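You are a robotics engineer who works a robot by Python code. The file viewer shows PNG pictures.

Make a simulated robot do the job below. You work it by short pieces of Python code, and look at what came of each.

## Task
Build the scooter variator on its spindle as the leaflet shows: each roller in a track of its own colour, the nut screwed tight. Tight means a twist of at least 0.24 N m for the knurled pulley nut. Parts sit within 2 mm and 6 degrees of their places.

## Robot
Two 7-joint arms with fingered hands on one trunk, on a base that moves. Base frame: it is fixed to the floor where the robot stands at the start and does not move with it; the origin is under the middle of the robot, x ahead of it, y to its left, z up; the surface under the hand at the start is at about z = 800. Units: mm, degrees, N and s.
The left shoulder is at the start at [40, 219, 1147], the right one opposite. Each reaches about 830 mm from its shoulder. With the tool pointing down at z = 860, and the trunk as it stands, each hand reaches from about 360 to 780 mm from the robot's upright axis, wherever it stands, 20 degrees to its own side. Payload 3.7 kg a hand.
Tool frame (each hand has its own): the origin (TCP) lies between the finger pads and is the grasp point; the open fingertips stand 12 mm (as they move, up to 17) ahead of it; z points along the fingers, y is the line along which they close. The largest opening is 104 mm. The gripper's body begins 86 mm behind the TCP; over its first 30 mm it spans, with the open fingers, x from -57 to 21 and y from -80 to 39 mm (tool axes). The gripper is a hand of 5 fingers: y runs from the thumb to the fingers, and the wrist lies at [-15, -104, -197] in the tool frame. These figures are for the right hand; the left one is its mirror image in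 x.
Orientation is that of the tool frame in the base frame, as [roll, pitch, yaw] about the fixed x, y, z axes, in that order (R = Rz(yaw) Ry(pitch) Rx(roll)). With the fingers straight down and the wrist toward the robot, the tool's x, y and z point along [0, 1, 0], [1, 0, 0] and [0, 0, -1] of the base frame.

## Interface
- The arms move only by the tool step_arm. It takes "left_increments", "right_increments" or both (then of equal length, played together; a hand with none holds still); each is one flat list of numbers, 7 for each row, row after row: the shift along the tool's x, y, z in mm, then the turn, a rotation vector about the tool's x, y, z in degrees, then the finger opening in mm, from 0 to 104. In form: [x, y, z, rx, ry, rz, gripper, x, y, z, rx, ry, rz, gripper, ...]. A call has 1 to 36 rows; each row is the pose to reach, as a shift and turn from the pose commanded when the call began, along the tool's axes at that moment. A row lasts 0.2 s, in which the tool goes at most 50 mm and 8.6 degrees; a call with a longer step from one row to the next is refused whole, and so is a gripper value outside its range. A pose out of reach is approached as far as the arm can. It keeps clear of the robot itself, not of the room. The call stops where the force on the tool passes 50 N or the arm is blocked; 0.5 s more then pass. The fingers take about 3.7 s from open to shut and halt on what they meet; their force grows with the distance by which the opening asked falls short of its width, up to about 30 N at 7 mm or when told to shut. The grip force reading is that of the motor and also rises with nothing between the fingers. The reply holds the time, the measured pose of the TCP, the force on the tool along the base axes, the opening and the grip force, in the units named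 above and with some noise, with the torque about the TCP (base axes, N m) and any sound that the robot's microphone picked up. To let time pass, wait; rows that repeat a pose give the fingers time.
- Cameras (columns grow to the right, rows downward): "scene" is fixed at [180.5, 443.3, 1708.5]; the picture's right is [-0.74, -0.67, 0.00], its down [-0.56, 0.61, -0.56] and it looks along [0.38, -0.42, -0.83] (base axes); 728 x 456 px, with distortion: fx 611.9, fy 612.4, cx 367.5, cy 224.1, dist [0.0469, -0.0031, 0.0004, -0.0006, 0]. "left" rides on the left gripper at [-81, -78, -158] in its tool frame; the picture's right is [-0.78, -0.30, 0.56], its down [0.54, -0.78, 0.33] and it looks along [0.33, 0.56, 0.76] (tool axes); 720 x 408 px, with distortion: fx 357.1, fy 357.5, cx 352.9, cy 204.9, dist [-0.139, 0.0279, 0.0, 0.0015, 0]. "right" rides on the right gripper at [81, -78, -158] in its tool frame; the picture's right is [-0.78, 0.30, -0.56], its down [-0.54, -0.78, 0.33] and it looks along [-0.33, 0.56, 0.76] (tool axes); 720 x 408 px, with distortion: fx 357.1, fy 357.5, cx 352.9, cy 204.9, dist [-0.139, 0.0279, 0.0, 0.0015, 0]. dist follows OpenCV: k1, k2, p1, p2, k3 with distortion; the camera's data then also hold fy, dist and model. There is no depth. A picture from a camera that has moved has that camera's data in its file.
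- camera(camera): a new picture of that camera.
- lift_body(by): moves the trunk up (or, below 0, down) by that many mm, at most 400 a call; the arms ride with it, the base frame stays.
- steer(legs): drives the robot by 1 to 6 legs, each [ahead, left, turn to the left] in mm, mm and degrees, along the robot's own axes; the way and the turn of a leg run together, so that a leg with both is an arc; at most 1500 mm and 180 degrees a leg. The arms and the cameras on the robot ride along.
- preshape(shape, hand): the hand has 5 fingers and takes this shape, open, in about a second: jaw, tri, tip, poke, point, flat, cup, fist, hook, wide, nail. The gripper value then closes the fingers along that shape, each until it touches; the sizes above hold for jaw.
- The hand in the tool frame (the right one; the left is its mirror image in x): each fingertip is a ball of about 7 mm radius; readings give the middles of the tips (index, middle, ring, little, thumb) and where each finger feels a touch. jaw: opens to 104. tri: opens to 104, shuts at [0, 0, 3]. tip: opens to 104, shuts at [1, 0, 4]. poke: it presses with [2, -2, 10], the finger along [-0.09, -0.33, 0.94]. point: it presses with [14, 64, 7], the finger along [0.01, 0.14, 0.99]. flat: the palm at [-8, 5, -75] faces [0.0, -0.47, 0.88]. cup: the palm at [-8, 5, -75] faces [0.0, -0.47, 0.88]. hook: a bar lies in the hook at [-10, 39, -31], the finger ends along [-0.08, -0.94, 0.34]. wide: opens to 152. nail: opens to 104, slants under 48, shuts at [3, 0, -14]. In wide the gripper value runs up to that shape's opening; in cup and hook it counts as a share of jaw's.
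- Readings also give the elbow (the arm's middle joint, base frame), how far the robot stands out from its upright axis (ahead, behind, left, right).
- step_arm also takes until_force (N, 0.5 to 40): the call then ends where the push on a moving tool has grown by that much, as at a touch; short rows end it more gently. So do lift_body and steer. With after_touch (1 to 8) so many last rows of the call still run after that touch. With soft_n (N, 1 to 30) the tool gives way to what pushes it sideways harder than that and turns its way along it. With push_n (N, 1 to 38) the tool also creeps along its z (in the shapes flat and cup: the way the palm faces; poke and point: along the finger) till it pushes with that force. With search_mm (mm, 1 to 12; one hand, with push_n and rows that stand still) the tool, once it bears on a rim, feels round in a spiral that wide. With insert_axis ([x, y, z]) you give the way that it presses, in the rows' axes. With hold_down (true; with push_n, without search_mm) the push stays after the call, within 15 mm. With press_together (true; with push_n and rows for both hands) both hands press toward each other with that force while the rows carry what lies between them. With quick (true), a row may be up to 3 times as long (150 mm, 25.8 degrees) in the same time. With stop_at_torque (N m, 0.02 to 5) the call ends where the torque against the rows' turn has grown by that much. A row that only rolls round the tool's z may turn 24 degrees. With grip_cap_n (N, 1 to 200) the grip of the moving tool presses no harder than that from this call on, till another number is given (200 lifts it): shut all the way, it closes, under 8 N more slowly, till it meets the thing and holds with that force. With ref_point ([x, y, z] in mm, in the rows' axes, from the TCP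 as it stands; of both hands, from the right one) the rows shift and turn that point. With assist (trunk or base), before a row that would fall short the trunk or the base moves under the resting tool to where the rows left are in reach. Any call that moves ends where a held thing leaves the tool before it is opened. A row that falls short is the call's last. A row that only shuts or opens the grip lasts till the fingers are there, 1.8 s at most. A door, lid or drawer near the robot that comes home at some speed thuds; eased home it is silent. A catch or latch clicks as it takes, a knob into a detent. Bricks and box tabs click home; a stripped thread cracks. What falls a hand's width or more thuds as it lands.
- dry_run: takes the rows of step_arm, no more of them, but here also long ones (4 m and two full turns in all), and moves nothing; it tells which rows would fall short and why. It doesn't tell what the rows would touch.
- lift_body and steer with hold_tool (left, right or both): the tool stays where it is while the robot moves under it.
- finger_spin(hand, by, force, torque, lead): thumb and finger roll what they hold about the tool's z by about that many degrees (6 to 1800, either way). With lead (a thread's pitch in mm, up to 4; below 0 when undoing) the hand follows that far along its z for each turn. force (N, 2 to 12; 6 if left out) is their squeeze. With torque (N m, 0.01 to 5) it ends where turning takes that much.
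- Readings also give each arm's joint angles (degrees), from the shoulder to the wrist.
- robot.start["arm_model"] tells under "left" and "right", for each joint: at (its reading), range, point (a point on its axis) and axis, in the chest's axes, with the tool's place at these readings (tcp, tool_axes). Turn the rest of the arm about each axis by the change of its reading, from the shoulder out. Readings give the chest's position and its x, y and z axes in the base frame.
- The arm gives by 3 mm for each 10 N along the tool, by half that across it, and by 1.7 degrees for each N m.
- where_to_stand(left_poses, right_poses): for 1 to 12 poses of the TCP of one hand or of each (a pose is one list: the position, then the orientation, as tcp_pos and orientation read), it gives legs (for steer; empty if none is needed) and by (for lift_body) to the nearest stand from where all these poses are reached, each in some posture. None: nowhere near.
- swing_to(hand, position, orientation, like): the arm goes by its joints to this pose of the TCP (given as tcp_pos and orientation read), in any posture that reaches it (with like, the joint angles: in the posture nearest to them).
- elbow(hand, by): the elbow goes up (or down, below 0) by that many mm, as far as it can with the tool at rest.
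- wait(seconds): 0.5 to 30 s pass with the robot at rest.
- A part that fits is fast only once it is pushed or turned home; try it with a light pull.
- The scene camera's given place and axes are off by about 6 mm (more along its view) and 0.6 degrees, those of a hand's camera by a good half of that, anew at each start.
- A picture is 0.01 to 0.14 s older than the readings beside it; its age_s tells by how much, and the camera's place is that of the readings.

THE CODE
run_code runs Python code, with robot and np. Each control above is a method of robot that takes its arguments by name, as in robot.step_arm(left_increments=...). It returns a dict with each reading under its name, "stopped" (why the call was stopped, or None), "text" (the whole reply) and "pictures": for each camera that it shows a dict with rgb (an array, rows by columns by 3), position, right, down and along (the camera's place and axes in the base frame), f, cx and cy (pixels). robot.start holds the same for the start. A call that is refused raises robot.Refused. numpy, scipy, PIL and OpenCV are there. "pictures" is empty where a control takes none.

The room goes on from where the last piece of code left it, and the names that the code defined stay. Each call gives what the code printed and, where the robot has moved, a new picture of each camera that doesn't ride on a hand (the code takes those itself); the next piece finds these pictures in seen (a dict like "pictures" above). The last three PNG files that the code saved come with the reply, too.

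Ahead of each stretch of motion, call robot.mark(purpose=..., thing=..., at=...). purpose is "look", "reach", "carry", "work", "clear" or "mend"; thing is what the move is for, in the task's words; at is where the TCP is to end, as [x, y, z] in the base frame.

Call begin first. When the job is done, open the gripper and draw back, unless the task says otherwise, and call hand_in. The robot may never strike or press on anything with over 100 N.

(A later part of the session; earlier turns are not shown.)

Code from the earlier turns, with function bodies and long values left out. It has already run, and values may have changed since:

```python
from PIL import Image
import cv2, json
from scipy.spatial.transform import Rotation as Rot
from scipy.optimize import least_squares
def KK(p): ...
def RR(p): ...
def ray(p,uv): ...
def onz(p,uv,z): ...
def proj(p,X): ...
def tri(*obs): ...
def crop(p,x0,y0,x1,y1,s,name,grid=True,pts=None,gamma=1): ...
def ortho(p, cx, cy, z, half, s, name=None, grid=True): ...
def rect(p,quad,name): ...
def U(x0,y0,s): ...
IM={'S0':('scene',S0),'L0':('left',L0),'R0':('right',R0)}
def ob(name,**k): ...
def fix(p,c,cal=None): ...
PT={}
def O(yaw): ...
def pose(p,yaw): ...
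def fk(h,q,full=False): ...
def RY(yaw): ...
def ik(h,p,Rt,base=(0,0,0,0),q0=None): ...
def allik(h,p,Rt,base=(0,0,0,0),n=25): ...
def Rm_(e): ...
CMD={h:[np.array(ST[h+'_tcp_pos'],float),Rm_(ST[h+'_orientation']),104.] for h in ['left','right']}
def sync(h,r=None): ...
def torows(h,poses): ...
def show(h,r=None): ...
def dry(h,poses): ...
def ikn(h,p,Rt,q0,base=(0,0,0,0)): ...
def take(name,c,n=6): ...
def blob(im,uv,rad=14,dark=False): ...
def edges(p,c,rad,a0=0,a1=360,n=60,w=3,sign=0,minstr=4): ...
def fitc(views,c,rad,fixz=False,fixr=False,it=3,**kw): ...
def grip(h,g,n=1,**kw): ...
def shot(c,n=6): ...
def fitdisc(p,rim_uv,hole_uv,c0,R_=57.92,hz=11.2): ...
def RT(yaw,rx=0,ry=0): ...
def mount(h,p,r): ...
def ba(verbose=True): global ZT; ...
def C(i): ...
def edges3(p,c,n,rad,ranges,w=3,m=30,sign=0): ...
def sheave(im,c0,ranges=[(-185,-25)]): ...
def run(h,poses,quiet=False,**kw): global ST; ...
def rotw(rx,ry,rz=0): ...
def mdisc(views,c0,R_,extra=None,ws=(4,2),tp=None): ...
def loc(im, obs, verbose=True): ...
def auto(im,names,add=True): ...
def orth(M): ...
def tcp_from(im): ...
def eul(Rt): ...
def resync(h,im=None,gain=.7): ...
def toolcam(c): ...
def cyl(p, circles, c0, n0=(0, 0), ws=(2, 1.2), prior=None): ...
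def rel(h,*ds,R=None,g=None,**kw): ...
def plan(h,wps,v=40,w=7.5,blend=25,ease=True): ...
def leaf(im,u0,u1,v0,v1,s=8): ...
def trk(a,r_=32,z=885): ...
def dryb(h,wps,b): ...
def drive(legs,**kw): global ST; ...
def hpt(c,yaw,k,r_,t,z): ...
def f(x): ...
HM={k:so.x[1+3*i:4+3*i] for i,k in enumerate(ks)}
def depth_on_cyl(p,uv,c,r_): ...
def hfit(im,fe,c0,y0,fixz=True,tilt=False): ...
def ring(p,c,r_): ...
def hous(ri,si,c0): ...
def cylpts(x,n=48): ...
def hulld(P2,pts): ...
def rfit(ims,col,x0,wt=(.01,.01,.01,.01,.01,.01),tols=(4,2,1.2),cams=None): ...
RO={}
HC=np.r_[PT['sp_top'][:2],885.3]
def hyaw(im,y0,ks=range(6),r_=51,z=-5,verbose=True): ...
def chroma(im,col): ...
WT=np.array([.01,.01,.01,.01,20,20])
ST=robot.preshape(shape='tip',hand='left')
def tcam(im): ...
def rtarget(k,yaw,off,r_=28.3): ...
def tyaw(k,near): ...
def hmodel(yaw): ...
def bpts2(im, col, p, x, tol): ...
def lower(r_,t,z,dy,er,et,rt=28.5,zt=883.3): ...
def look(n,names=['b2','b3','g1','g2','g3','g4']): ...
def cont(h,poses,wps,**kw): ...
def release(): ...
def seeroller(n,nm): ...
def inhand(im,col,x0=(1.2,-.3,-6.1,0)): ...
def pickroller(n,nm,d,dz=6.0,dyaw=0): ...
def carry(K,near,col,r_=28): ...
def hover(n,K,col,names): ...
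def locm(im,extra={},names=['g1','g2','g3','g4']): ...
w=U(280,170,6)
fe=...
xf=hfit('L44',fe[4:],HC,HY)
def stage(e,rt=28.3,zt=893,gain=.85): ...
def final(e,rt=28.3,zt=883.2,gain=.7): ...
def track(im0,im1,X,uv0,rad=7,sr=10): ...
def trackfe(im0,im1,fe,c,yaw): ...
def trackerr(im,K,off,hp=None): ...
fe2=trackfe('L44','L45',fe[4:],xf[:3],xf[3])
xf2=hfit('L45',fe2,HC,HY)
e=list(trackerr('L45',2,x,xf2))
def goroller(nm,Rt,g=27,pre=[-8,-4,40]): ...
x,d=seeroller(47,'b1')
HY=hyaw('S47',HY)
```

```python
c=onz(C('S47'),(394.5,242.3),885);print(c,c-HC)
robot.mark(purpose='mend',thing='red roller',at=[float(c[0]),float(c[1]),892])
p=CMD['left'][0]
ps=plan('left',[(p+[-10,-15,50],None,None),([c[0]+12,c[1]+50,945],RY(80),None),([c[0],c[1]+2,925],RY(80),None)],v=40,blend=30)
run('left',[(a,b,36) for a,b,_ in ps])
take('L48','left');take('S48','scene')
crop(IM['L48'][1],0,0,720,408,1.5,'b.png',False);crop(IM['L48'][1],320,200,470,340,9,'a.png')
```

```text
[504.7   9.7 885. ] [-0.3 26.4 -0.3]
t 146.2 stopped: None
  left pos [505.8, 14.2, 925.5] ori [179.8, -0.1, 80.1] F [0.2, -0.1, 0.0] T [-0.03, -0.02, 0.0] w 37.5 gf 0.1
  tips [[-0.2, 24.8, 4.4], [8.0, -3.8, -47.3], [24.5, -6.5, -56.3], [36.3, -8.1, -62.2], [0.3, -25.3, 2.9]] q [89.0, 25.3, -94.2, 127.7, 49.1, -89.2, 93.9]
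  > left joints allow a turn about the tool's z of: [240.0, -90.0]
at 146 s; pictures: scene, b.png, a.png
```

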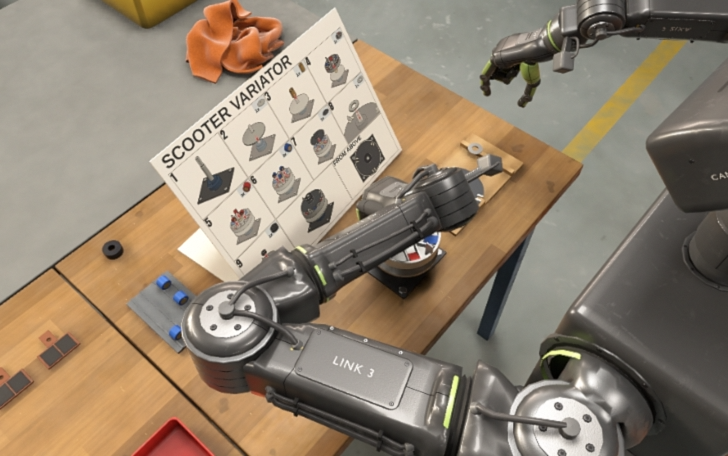

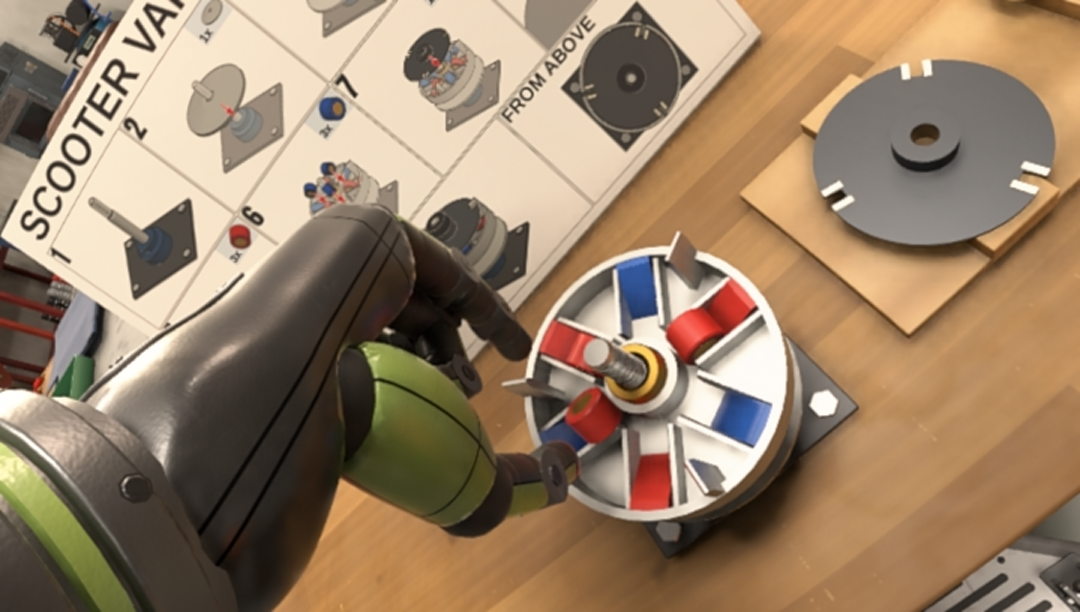

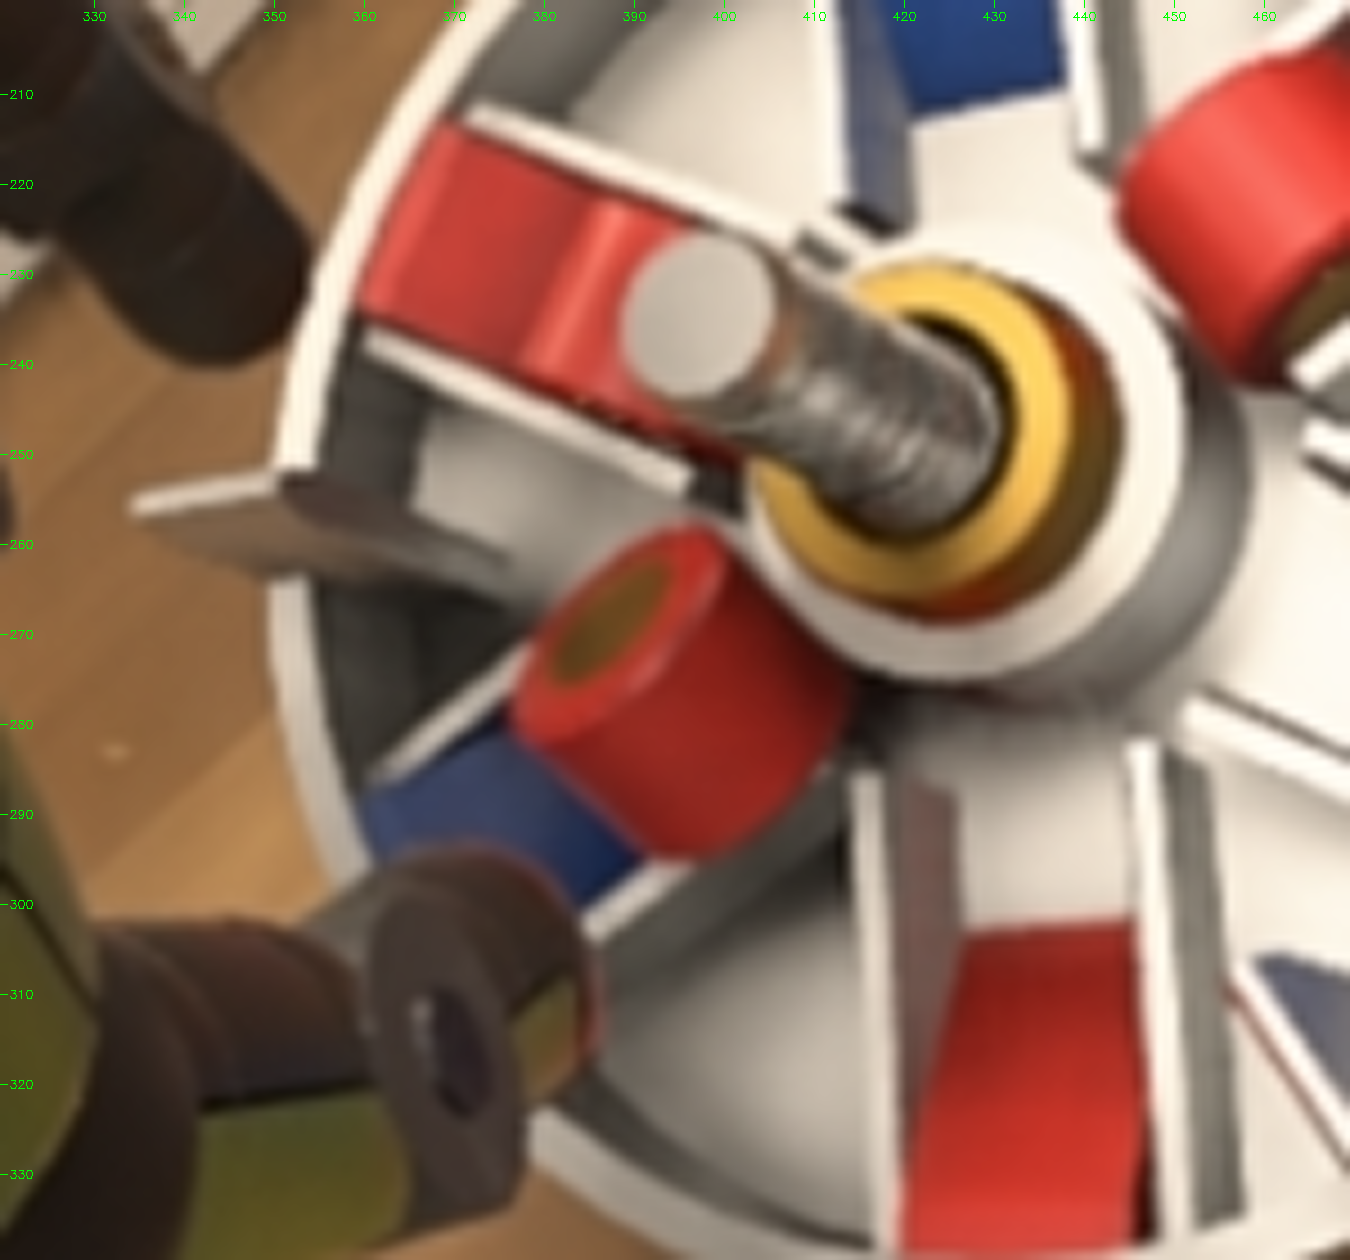

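```python
w9=U(320,200,9)
locm('L48',{'sp_top':w9(697,315),'plate':U(0,0,1.5)(925,134)},['g1','g2','g3','g4','b3'])
sS=U(358,192,10)
fc=tri((C('L48'),w9(612,620)),(C('S47'),sS(1305-960,470)));print('upper face',fc)
x0=np.r_[504.5,10,885,-5,10,15,35]
xr=rfit(['L48','S47'],'r',x0,wt=np.r_[WT,.01],tols=(4,2.5,1.5))
ax=np.array([np.cos(np.radians(xr[3]))*np.cos(np.radians(xr[6])),np.sin(np.radians(xr[3]))*np.cos(np.radians(xr[6])),np.sin(np.radians(xr[6]))]);print(xr[:3]+7.5*ax)
rfit(['L48','L40','S47'],'r',np.r_[hpt(HC,HY,4,27,0,-5),-2,10,15],wt=WT,tols=(3,1.5))
a1=crop(IM['L48'][1],350,230,440,320,10,None,pts=np.r_[proj(C('L48'),cylpts(xr,30)),proj(C('L48'),hmodel(HY))]);a2=crop(IM['S47'][1],370,220,415,265,20,None,pts=proj(C('S47'),cylpts(xr,30)))
Image.fromarray(np.hstack([a1,a2])).save('a.png')
```

```text
L48 err [1.07, 0.09, -0.8, 0.08, -0.08, -0.0] res {'sp_top': [-0.1, 0.0], 'plate': [0.5, -0.0], 'g1': [0.2, -0.3], 'g2': [0.0, -0.2], 'g3': [-1.1, 3.0], 'b3': [0.2, 0.1]}
upper face (array([510.7,   8.6, 888. ]), [array([-0.5, -0.7]), array([0.2, 0.3])])
roller r [505.6, 9.3, 881.9, -3.2, 10.0, 15.0, 49.6] mad 0.22 [114, 44]
[510.4   9.1 887.6]
roller r [503.4, -44.8, 879.3, -3.7, 10.0, 15.0] mad 0.25 [66, 46, 23]
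at 146 s; pictures: a.png
```

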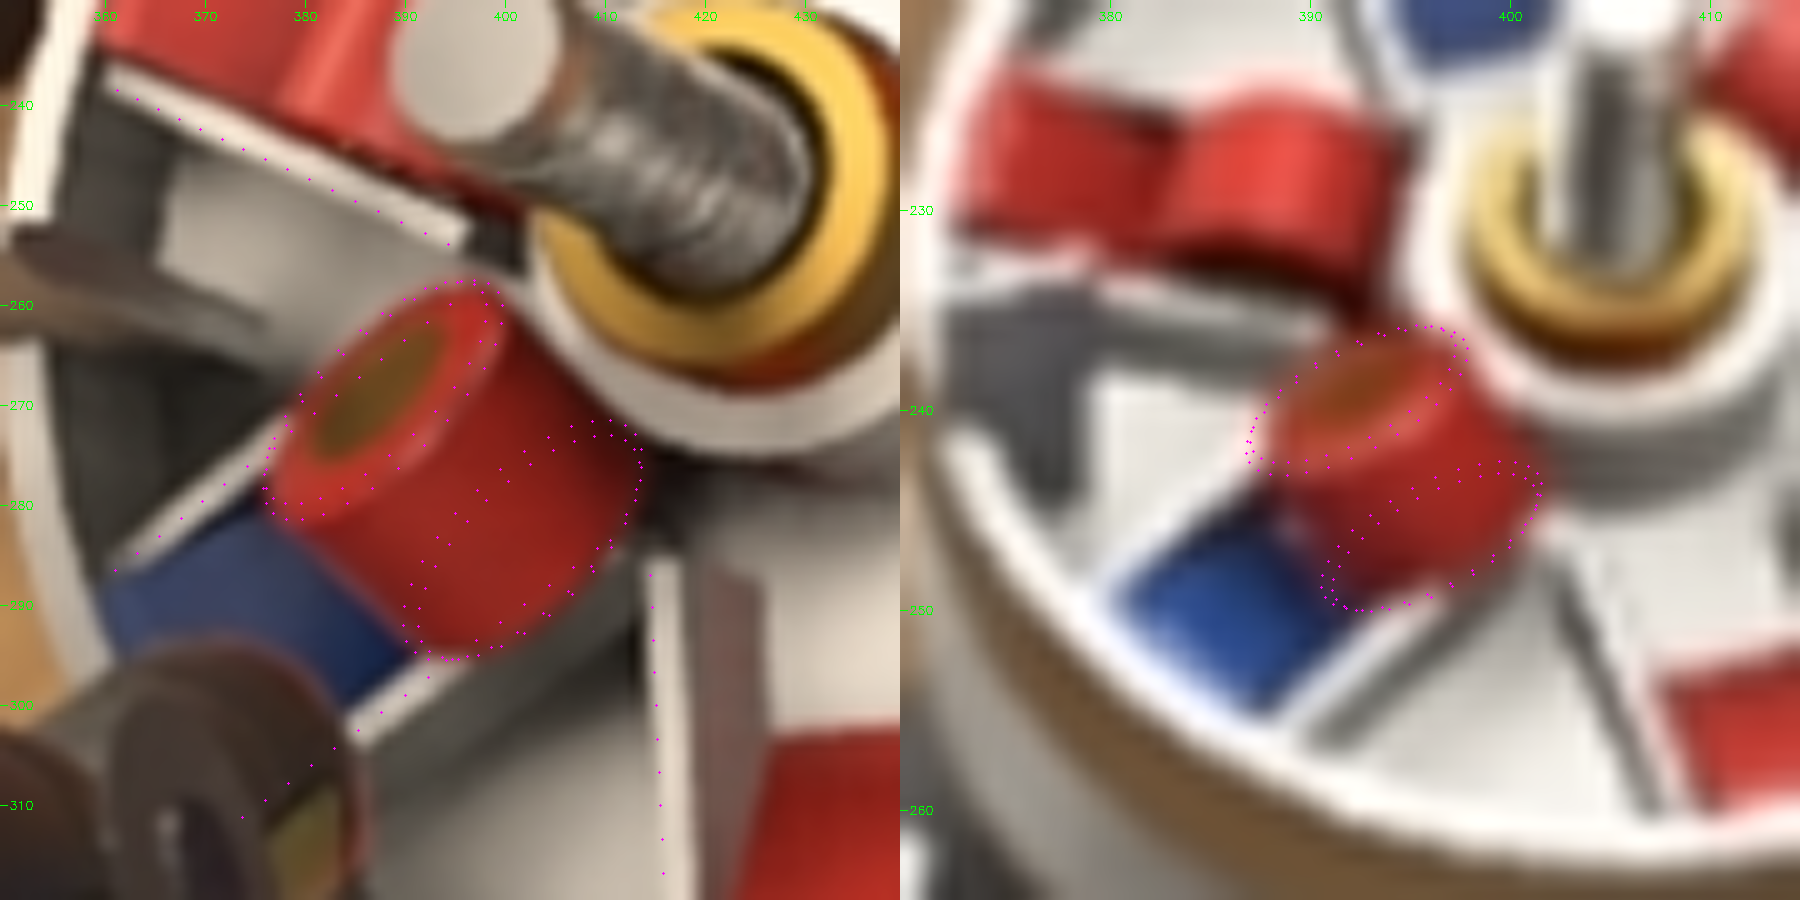

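```python
Rt=RY(88);tg=xr[:3]+(13.3-20.2)*Rt[:,1]+.5*Rt[:,0];tg[2]=903
pt,_=tcp_from('L48');print(pt,CMD['left'][0])
d=tg-(pt*.7+CMD['left'][0]*.3)
ps=rel('left',d,R=Rt,v=6);run('left',[(a,b,22) for a,b,_ in ps])
take('L49','left')
def relo(im0,im1,obs,rad=8):
    o={}
    for n,uv in obs.items():
        q,m=track(im0,im1,PT[n],uv,rad)
        if m>.8 and 3<q[0]<717 and 3<q[1]<405:o[n]=q
    loc(im1,o);return o
O48={'sp_top':w9(697,315),'plate':U(0,0,1.5)(925,134),'g1':proj(C('L48'),PT['g1']),'g2':proj(C('L48'),PT['g2']),'b3':proj(C('L48'),PT['b3'])}
O49=relo('L48','L49',O48);pt,Rr=tcp_from('L49');print(pt,tg,'index rel roller',Rr.T@(pt-xr[:3])+ST['left_fingertips'][0]+[0,2.4,0])
crop(IM['L49'][1],300,200,450,340,8,'a.png',pts=proj(C('L49'),cylpts(xr,30)))
```

```text
[504.8  12.2 924.3] [504.7  11.7 925. ]
t 147.9 stopped: None
  left pos [499.7, 10.0, 902.9] ori [179.9, -0.2, 87.7] F [0.1, -0.4, -0.5] T [0.0, -0.02, 0.0] w 24.3 gf 0.0
  tips [[-0.1, 17.9, 3.6], [9.5, -4.2, -46.3], [24.6, -6.7, -54.7], [37.0, -8.6, -60.8], [-0.3, -18.4, 3.2]] q [87.3, 21.5, -97.1, 126.8, 47.1, -94.2, 103.7]
  > left joints allow a turn about the tool's z of: [250.0, -70.0]
L49 err [-0.35, -0.58, 0.1, -0.04, 0.0, -0.05] res {'sp_top': [-0.1, -0.1], 'plate': [0.5, 0.1], 'g1': [0.0, -0.1], 'g2': [-0.7, 0.4], 'b3': [0.2, -0.3]}
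[498.3  10.1 903.2] [498.7  10.1 903. ] index rel roller [  0.5  13.  -17.7]
at 148 s; pictures: scene, a.png
```

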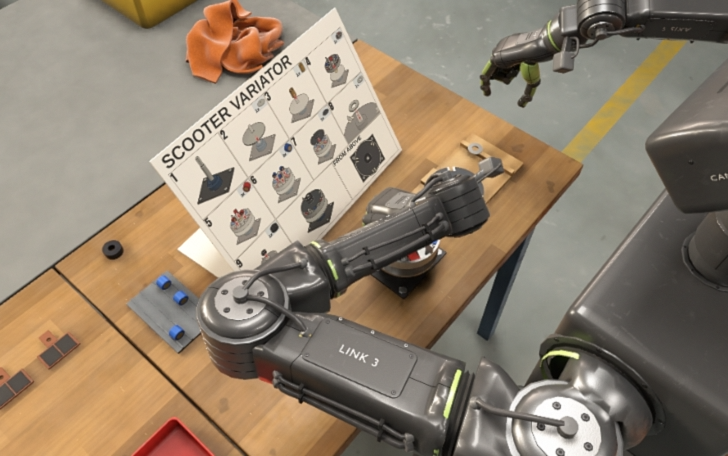

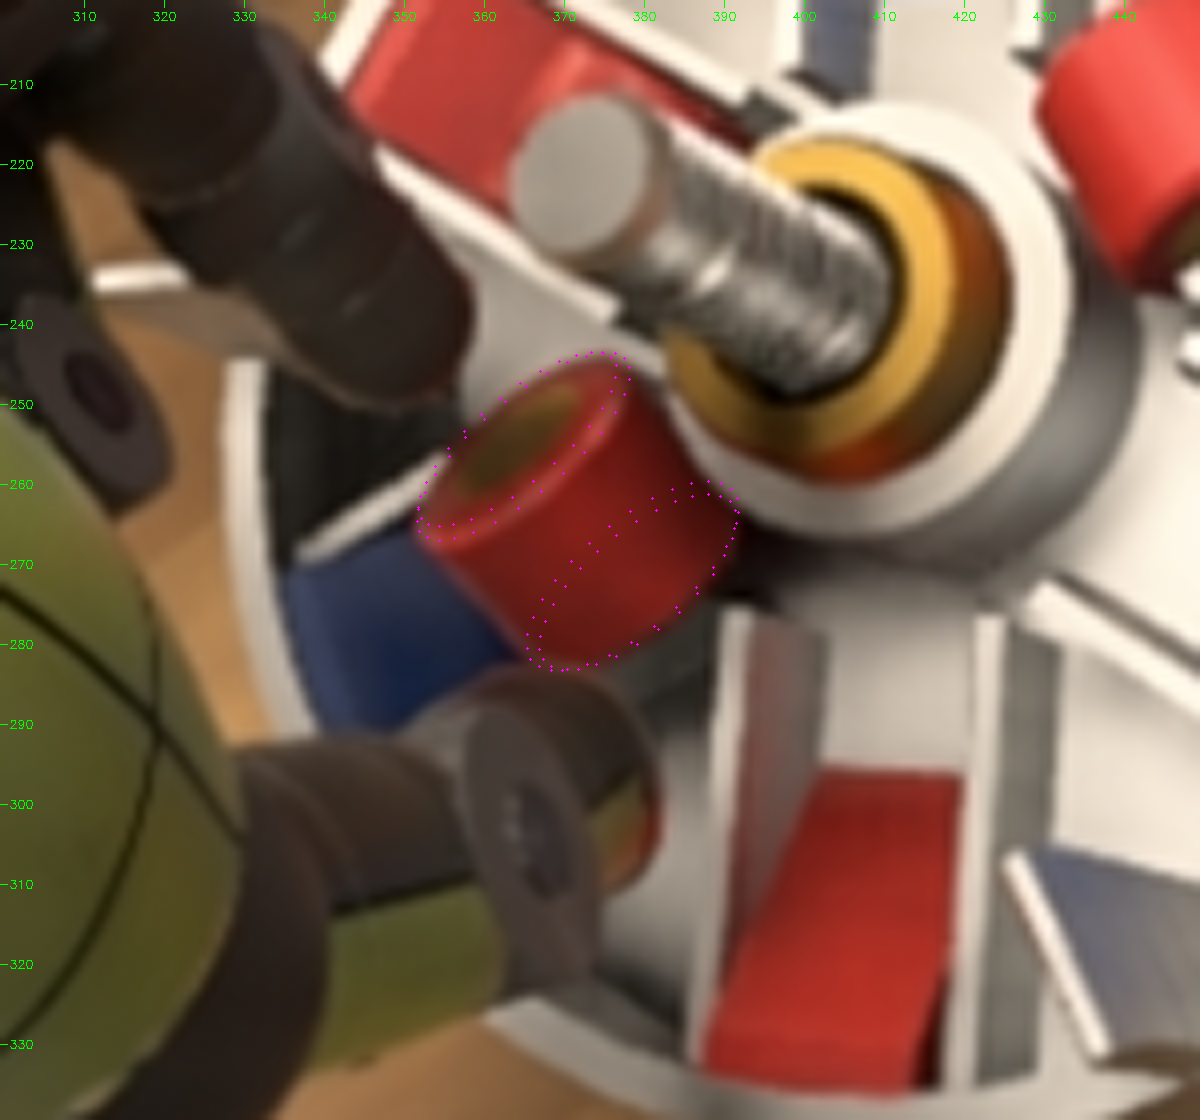

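```python
run('left',rel('left',[-.3,0,-8],[-1.2,0,-16],v=2,blend=0,ease=False),until_force=3)
take('L50','left');O50=relo('L49','L50',O49);pt,Rr=tcp_from('L50');print(pt)
crop(IM['L50'][1],300,200,450,340,8,'a.png',pts=proj(C('L50'),cylpts(xr,30)),gamma=.8)
```

```text
t 150.4 stopped: stopped in row 9 (left hand): the force on the tool changed by as much as was asked; the commanded pose now lies on the row's line, as far along as the tool got
  left pos [498.2, 11.1, 890.1] ori [-180.0, -0.2, 87.7] F [0.5, 0.9, 1.9] T [-0.03, -0.04, 0.04] w 21.3 gf 5.3
  tips [[0.5, 14.5, 2.9], [9.0, -3.7, -49.6], [25.2, -6.9, -58.3], [36.3, -7.7, -63.7], [-0.4, -14.7, 1.8]] q [85.8, 21.4, -98.3, 126.5, 45.0, -93.7, 104.1]
  > left_touch: [[-1.8, 12.6, 7.8], -, -, -, [-0.7, -11.9, 5.9]]
  > left joints allow a turn about the tool's z of: [250.0, -70.0]
  > stopped in row 9 (left hand): the force on the tool changed by as much as was asked; the commanded pose now lies on the row's line, as far along as the tool got
L50 err [1.41, 0.9, 0.49, 0.04, -0.05, -0.02] res {'sp_top': [0.1, 0.0], 'plate': [0.6, -0.0], 'g1': [-0.2, -0.0], 'g2': [-0.9, 0.5], 'b3': [0.2, -0.3]}
[497.7  10.2 890.4]
at 150 s; pictures: scene, a.png
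```

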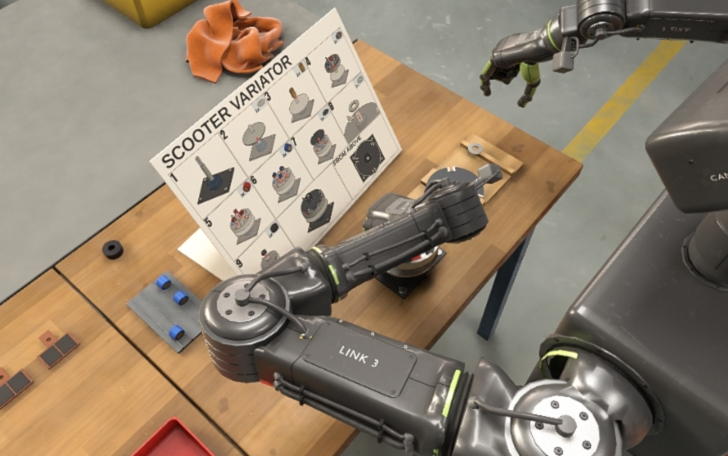

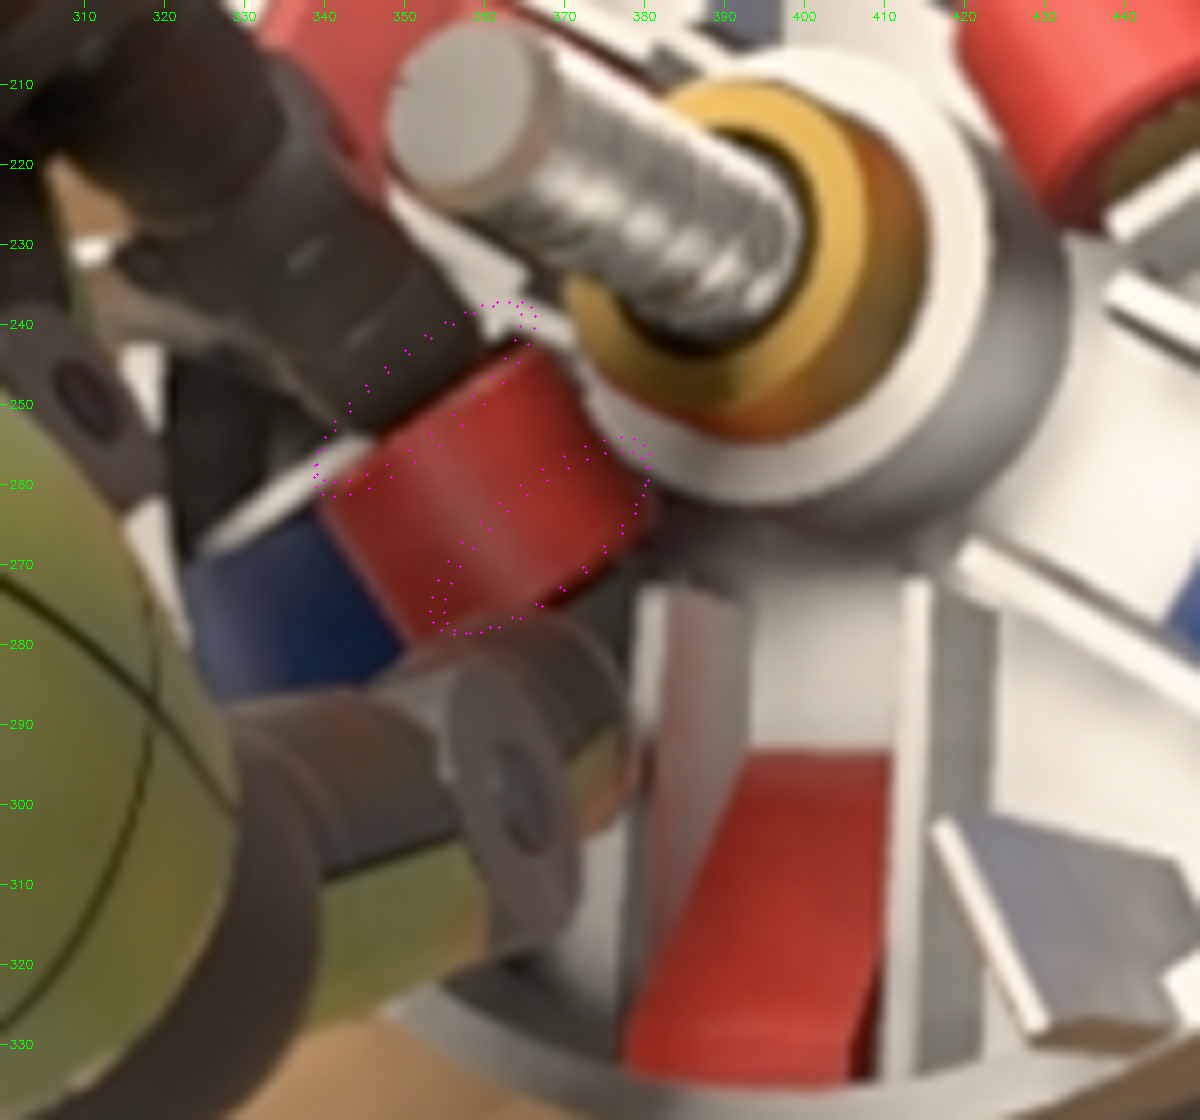

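```python
HY2=hyaw('L50',HY+3,ks=[2,3,4,5])
for p0 in (15,30):
    xr2=rfit(['L50'],'r',np.r_[503,9.6,882.3,2,10,15,p0],wt=np.array([.01,.01,1.5,.2,20,20,.01]),tols=(4,2.5,1.5))
print(Rr.T@(xr2[:3]-pt))
crop(IM['L50'][1],320,220,410,310,12,'a.png',pts=np.r_[proj(C('L50'),cylpts(xr2,30)),proj(C('L50'),hmodel(HY2))],gamma=.7)
```

```text
hyaw L50 {2: (30.2, 21.0), 3: (30.4, 19.0), 4: (29.8, 19.4), 5: (29.7, 18.8)} 30.025
roller r [502.7, 10.5, 882.1, 0.4, 10.0, 15.0, 28.4] mad 0.21 [109]
roller r [502.7, 10.5, 882.1, 0.4, 10.0, 15.0, 28.4] mad 0.21 [110]
[0.4 5.  8.3]
at 150 s; pictures: a.png
```

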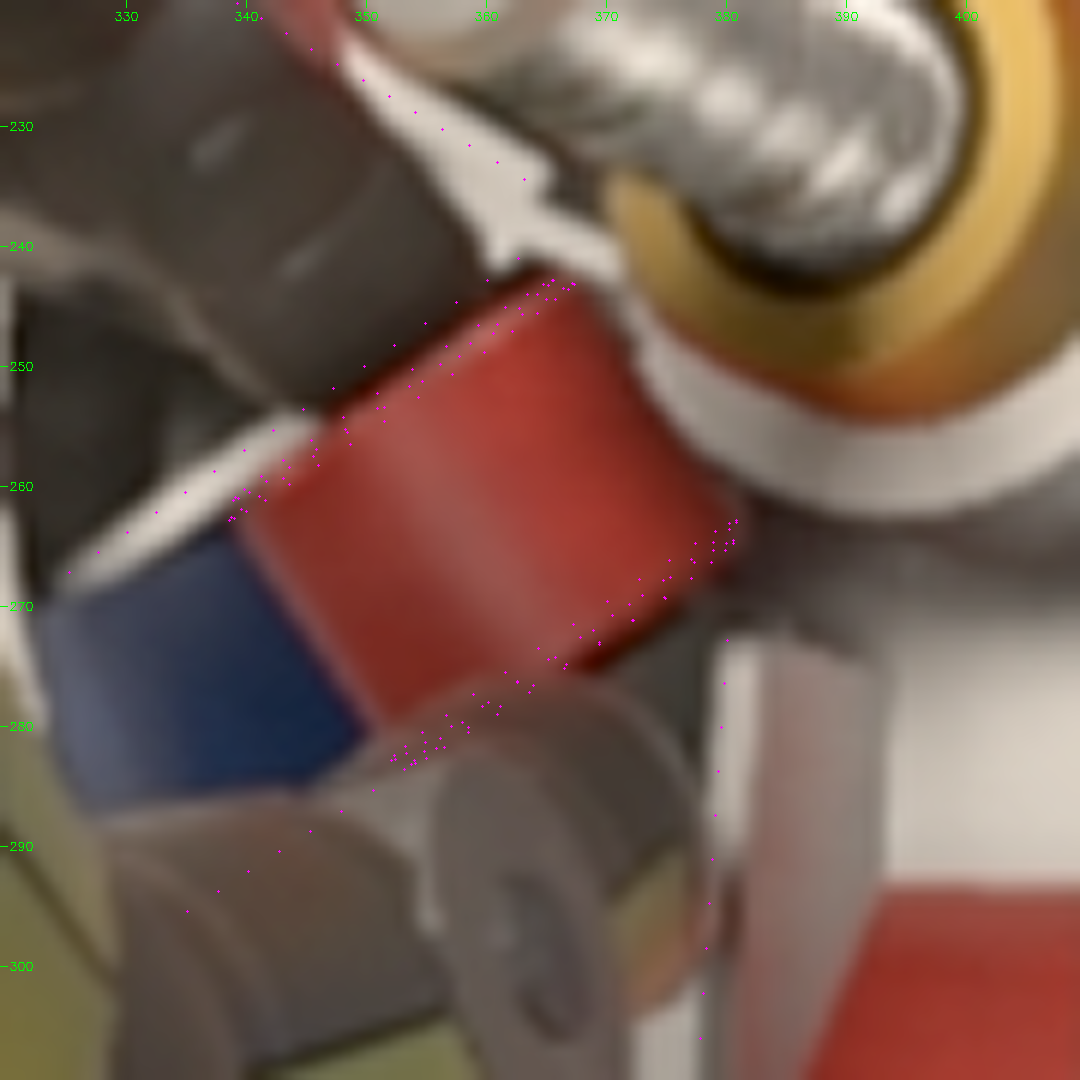

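```python
ey=CMD['left'][1][:,1]
p=CMD['left'][0].copy();Rr=CMD['left'][1]
run('left',[(p,Rr,26),(p+ey*.5,Rr,26)])
run('left',rel('left',[0,0,-3],v=1,ease=False),until_force=2)
take('L51','left');O51=relo('L50','L51',O50);pt,Rr=tcp_from('L51');print(pt)
xr2=rfit(['L51'],'r',xr2,wt=np.array([.01,.01,1.5,.2,20,20,.01]),tols=(5,3,1.5))
crop(IM['L51'][1],300,200,450,340,8,'a.png',gamma=.7)
```

```text
t 151.7 stopped: None
  left pos [498.6, 11.6, 889.9] ori [-180.0, -0.2, 87.7] F [0.0, 0.3, 0.1] T [0.01, -0.01, -0.01] w 25.1 gf 0.2
  tips [[-1.3, 16.6, 2.4], [9.0, -3.7, -49.6], [23.7, -6.9, -58.1], [36.3, -7.7, -63.7], [0.3, -17.7, 1.7]] q [85.8, 21.5, -98.3, 126.4, 45.0, -93.6, 103.9]
  > left_touch: [-, -, -, -, [-4.1, -20.5, 10.9]]
  > left joints allow a turn about the tool's z of: [250.0, -70.0]
t 152.6 stopped: stopped in row 2 (left hand): the force on the tool changed by as much as was asked; the commanded pose now lies on the row's line, as far along as the tool got
  left pos [499.5, 10.1, 890.0] ori [-180.0, -0.2, 87.7] F [0.3, 0.1, 1.9] T [0.04, 0.03, 0.01] w 22.9 gf 0.0
  tips [[-1.3, 16.6, 2.4], [9.0, -3.7, -49.6], [23.7, -6.9, -58.1], [36.3, -7.7, -63.7], [0.0, -17.7, 3.4]] q [85.8, 21.5, -98.2, 126.3, 45.0, -93.5, 103.8]
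  > left_touch: [-, -, -, -, [-3.9, -22.1, 12.8]]
  > left joints allow a turn about the tool's z of: [250.0, -70.0]
  > stopped in row 2 (left hand): the force on the tool changed by as much as was asked; the commanded pose now lies on the row's line, as far along as the tool got
L51 err [-0.03, 0.43, 0.37, 0.02, 0.02, -0.01] res {'sp_top': [0.0, 0.0], 'plate': [1.0, -0.1], 'g1': [-0.2, 0.0], 'g2': [-0.9, 0.5], 'b3': [0.1, -0.3]}
[498.9  10.5 890.5]
roller r [503.6, 10.4, 881.6, -1.4, 9.9, 15.0, 28.1] mad 0.28 [115]
at 153 s; pictures: scene, a.png
```

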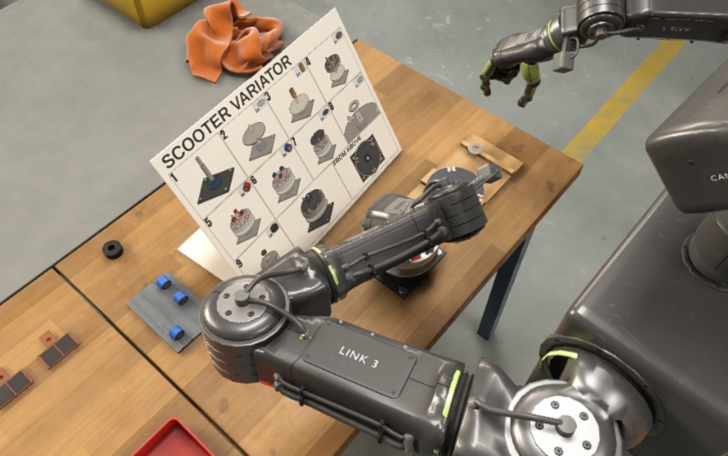

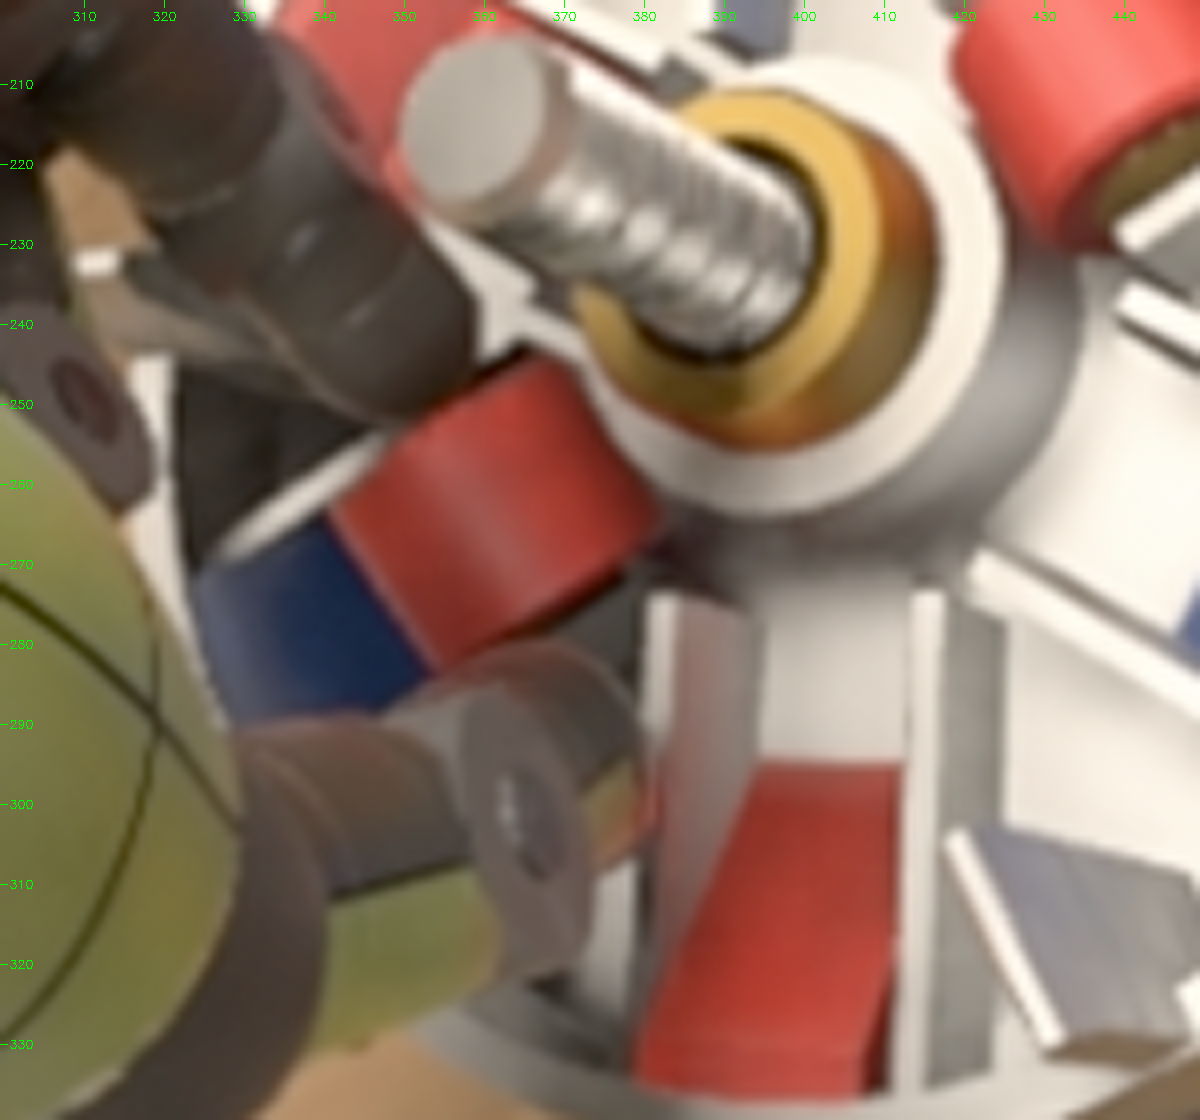

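```python
p=CMD['left'][0].copy();Rr=CMD['left'][1]
run('left',[(p+[0,0,1],Rr,26),(p+ey*1.5+[0,0,1],Rr,19),(p+ey*3+[0,0,1],Rr,0),(p+ey*4+[0,0,.7],Rr,0),(p+ey*4+[0,0,.3],Rr,0)]+[(p+ey*4+[0,0,.3],Rr,0)]*3,grip_cap_n=6)
take('L52','left');O52=relo('L51','L52',O51);pt,Rr=tcp_from('L52');print(pt)
xr3=rfit(['L52'],'r',np.r_[505,10.4,880.5,0,10,15,12],wt=np.array([.01,.01,1.,.2,20,20,.01]),tols=(6,4,2.5,1.5));print(Rr.T@(xr3[:3]-pt))
crop(IM['L52'][1],300,200,450,340,8,'a.png',gamma=.7,pts=proj(C('L52'),cylpts(xr3,30)))
```

```text
t 154.4 stopped: None
  left pos [501.7, 9.4, 891.5] ori [-180.0, -0.2, 87.7] F [-1.5, 1.1, 0.3] T [0.07, 0.0, 0.01] w 18.4 gf 6.5
  tips [[-0.7, 14.0, 2.6], [8.0, -2.0, -58.2], [25.1, -4.6, -65.1], [36.3, -5.9, -69.7], [0.2, -13.9, 2.1]] q [85.8, 21.4, -98.1, 125.7, 45.1, -93.2, 103.4]
  > left_mean force: [-1.69, 0.3, 1.36]
  > left_touch: [[-0.6, 8.8, 4.2], -, -, -, [0.2, -7.4, 1.0]]
  > right_mean force: [-0.05, -0.25, 0.18]
  > left joints allow a turn about the tool's z of: [250.0, -80.0]
L52 err [0.2, 0.78, 0.2, -0.0, -0.02, -0.01] res {'sp_top': [-0.1, 0.1], 'plate': [0.9, -0.0], 'g1': [-0.1, 0.0], 'g2': [-0.8, 0.5], 'b3': [0.1, -0.7]}
[501.1   9.6 891.3]
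roller r [508.7, 11.6, 879.7, -6.7, 10.0, 15.0, 23.0] mad 0.27 [110]
[ 2.2  7.5 11.7]
at 154 s; pictures: scene, a.png
```

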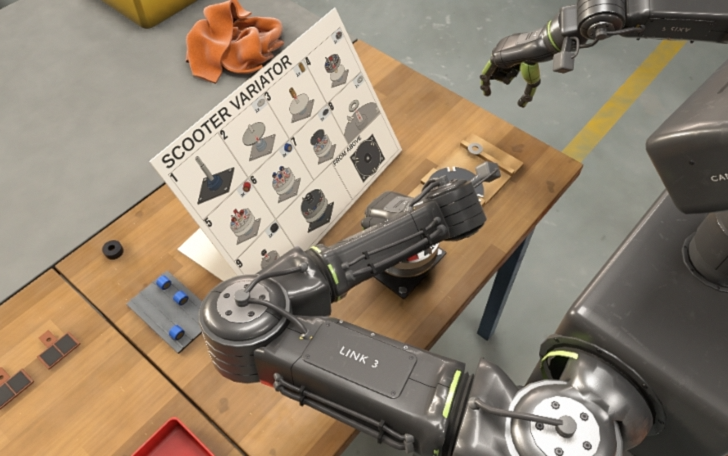

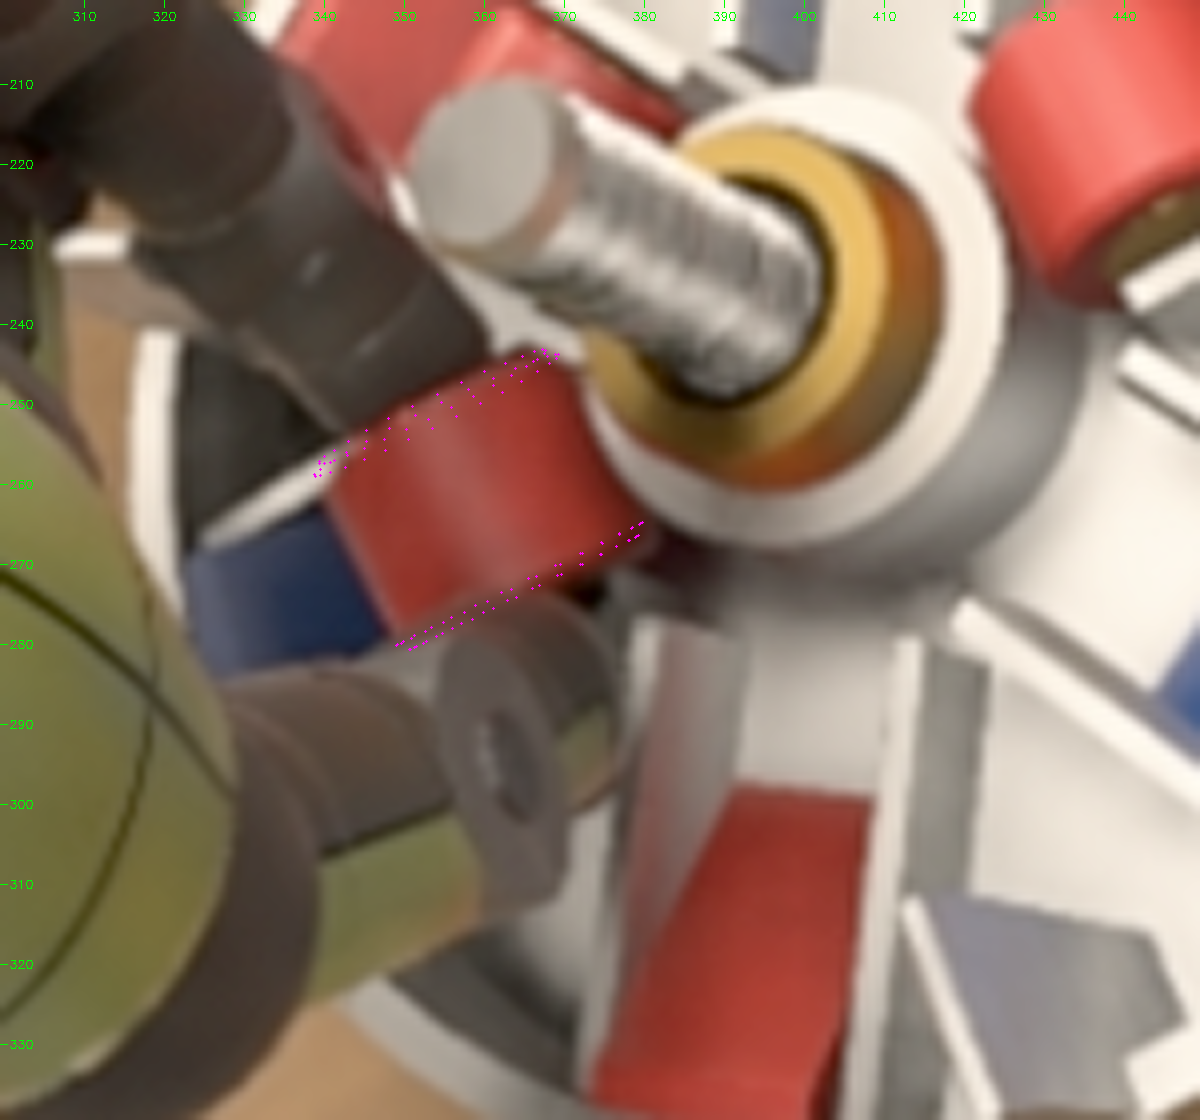

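```python
ex=CMD['left'][1][:,0]
run('left',rel('left',ex*1+[0,0,8],ex*2+[0,0,24],v=3,blend=0))
take('L53','left');take('S53','scene')
def inhand7(im,col,x0):
    p=tcam(im);x=np.array(x0,float);xi=x.copy();wt=np.array([1,.5,.3,.1,50,50,.02])
    for tol in (5,3.5,2,1.2):
        B=bpts2(im,col,p,x,tol);B=B[~((B[:,1]>271+np.maximum(0,356-B[:,0])*.6)&(B[:,0]<374))]
        def f(x): d=hulld(proj(p,cylpts(x)),B); return np.r_[d/(1+(d/.4)**2)**.3,(x-xi)*wt]
        x=least_squares(f,x,max_nfev=25).x
    print('in hand',x,len(B));return x,proj(p,cylpts(x,30))
x7,pp=inhand7('L53','r',[3,0,-7.5,-2,10,15,15])
crop(IM['L53'][1],300,200,450,340,8,'a.png',gamma=.7,pts=pp)
```

```text
t 156.7 stopped: None
  left pos [503.1, 11.0, 914.3] ori [-180.0, -0.2, 87.7] F [-0.1, 0.7, 0.0] T [-0.03, -0.02, -0.01] w 18.5 gf 5.8
  tips [[-0.7, 14.0, 2.6], [8.0, -2.0, -58.2], [25.8, -5.2, -66.1], [36.2, -4.5, -70.7], [0.2, -12.8, 2.8]] q [87.9, 22.2, -95.2, 126.7, 48.7, -94.7, 102.1]
  > left_touch: [[-0.6, 8.6, 5.3], -, -, -, [0.1, -7.4, 1.1]]
  > left joints allow a turn about the tool's z of: [250.0, -80.0]
in hand [ 3.9 -0.4 -8.9  2.2 10.  15.   4.8] 82
at 157 s; pictures: scene, a.png
```

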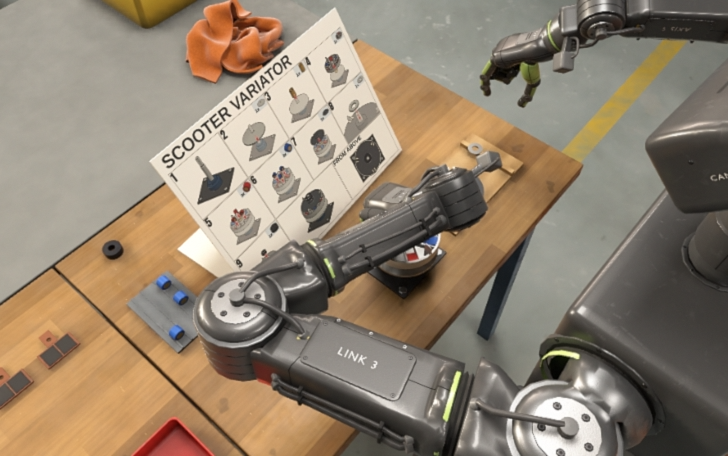

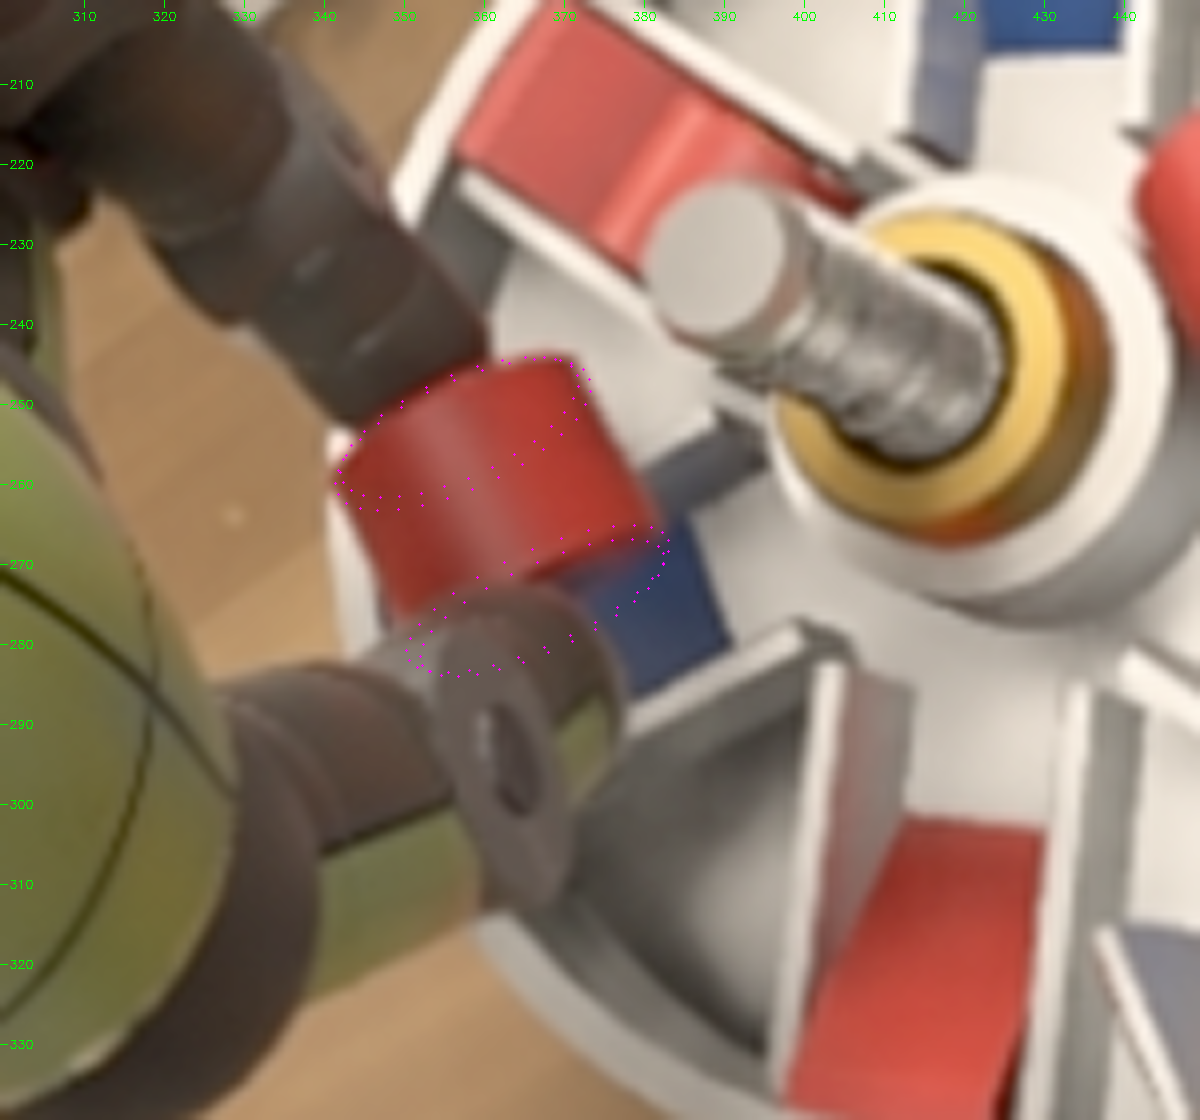

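```python
def inhand7(im,col,x0):
    p=tcam(im);x=np.array(x0,float);xi=x.copy();wt=np.array([1.5,.5,.3,.1,50,50,.02])
    for tol in (3.5,2,1.2):
        B=bpts2(im,col,p,x,tol);B=B[~((B[:,1]>270+np.maximum(0,356-B[:,0])*.6)&(B[:,0]<368))]
        def f(x): d=hulld(proj(p,cylpts(x)),B); return np.r_[d/(1+(d/.4)**2)**.2,(x-xi)*wt]
        x=least_squares(f,x,max_nfev=25).x
    print('in hand',x,len(B));return x,proj(p,cylpts(x,30))
x7,pp=inhand7('L53','r',[4.5,0,-8,-2,10,15,20])
O53=relo('L52','L53',O52);HY=hyaw('L53',24,ks=[0,2,3,4,5])
crop(IM['L53'][1],320,220,410,310,10,'a.png',gamma=.7,pts=pp)
OFF=x7[:4].copy()
def rpose(ang,r_,z,roll):
    Rt=RT(ang-OFF[3]*.5,roll);c=np.r_[hpt(HC,ang,0,r_,0,0)[:2],z];return c-Rt@[OFF[1],OFF[0],-OFF[2]],Rt
wps=[(*rpose(a_,28,z_,ro),None) for a_,z_,ro in [(100,914,5),(122,916,12),(HY+120,914,18),(HY+120,902,18)]]
ps=plan('left',wps,v=6,w=6,blend=6);dry('left',ps+[(*rpose(HY+120,28,882,18),0)])
```

```text
in hand [ 5.6 -0.4 -8.  -3.7 10.  15.  23.5] 90
L53 err [0.25, 1.56, -0.73, 0.04, -0.05, 0.01] res {'sp_top': [-0.0, 0.2], 'plate': [0.9, 0.0], 'g1': [-0.2, -0.1], 'g2': [-0.6, 0.3], 'b3': [0.2, -0.2]}
hyaw L53 {0: (24.4, 18.8), 2: (25.5, 19.4), 3: (26.4, 18.8), 4: (26.0, 18.8), 5: (25.2, 18.8)} 25.5
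every row is in reach
left fingertips at the last pose, as now bent (base frame): [[489.0, 8.0, 885.0], [483.0, 16.0, 948.0], [468.0, 25.0, 956.0], [459.0, 33.0, 961.0], [474.0, -12.0, 894.0]]
at 157 s; pictures: scene, a.png
```

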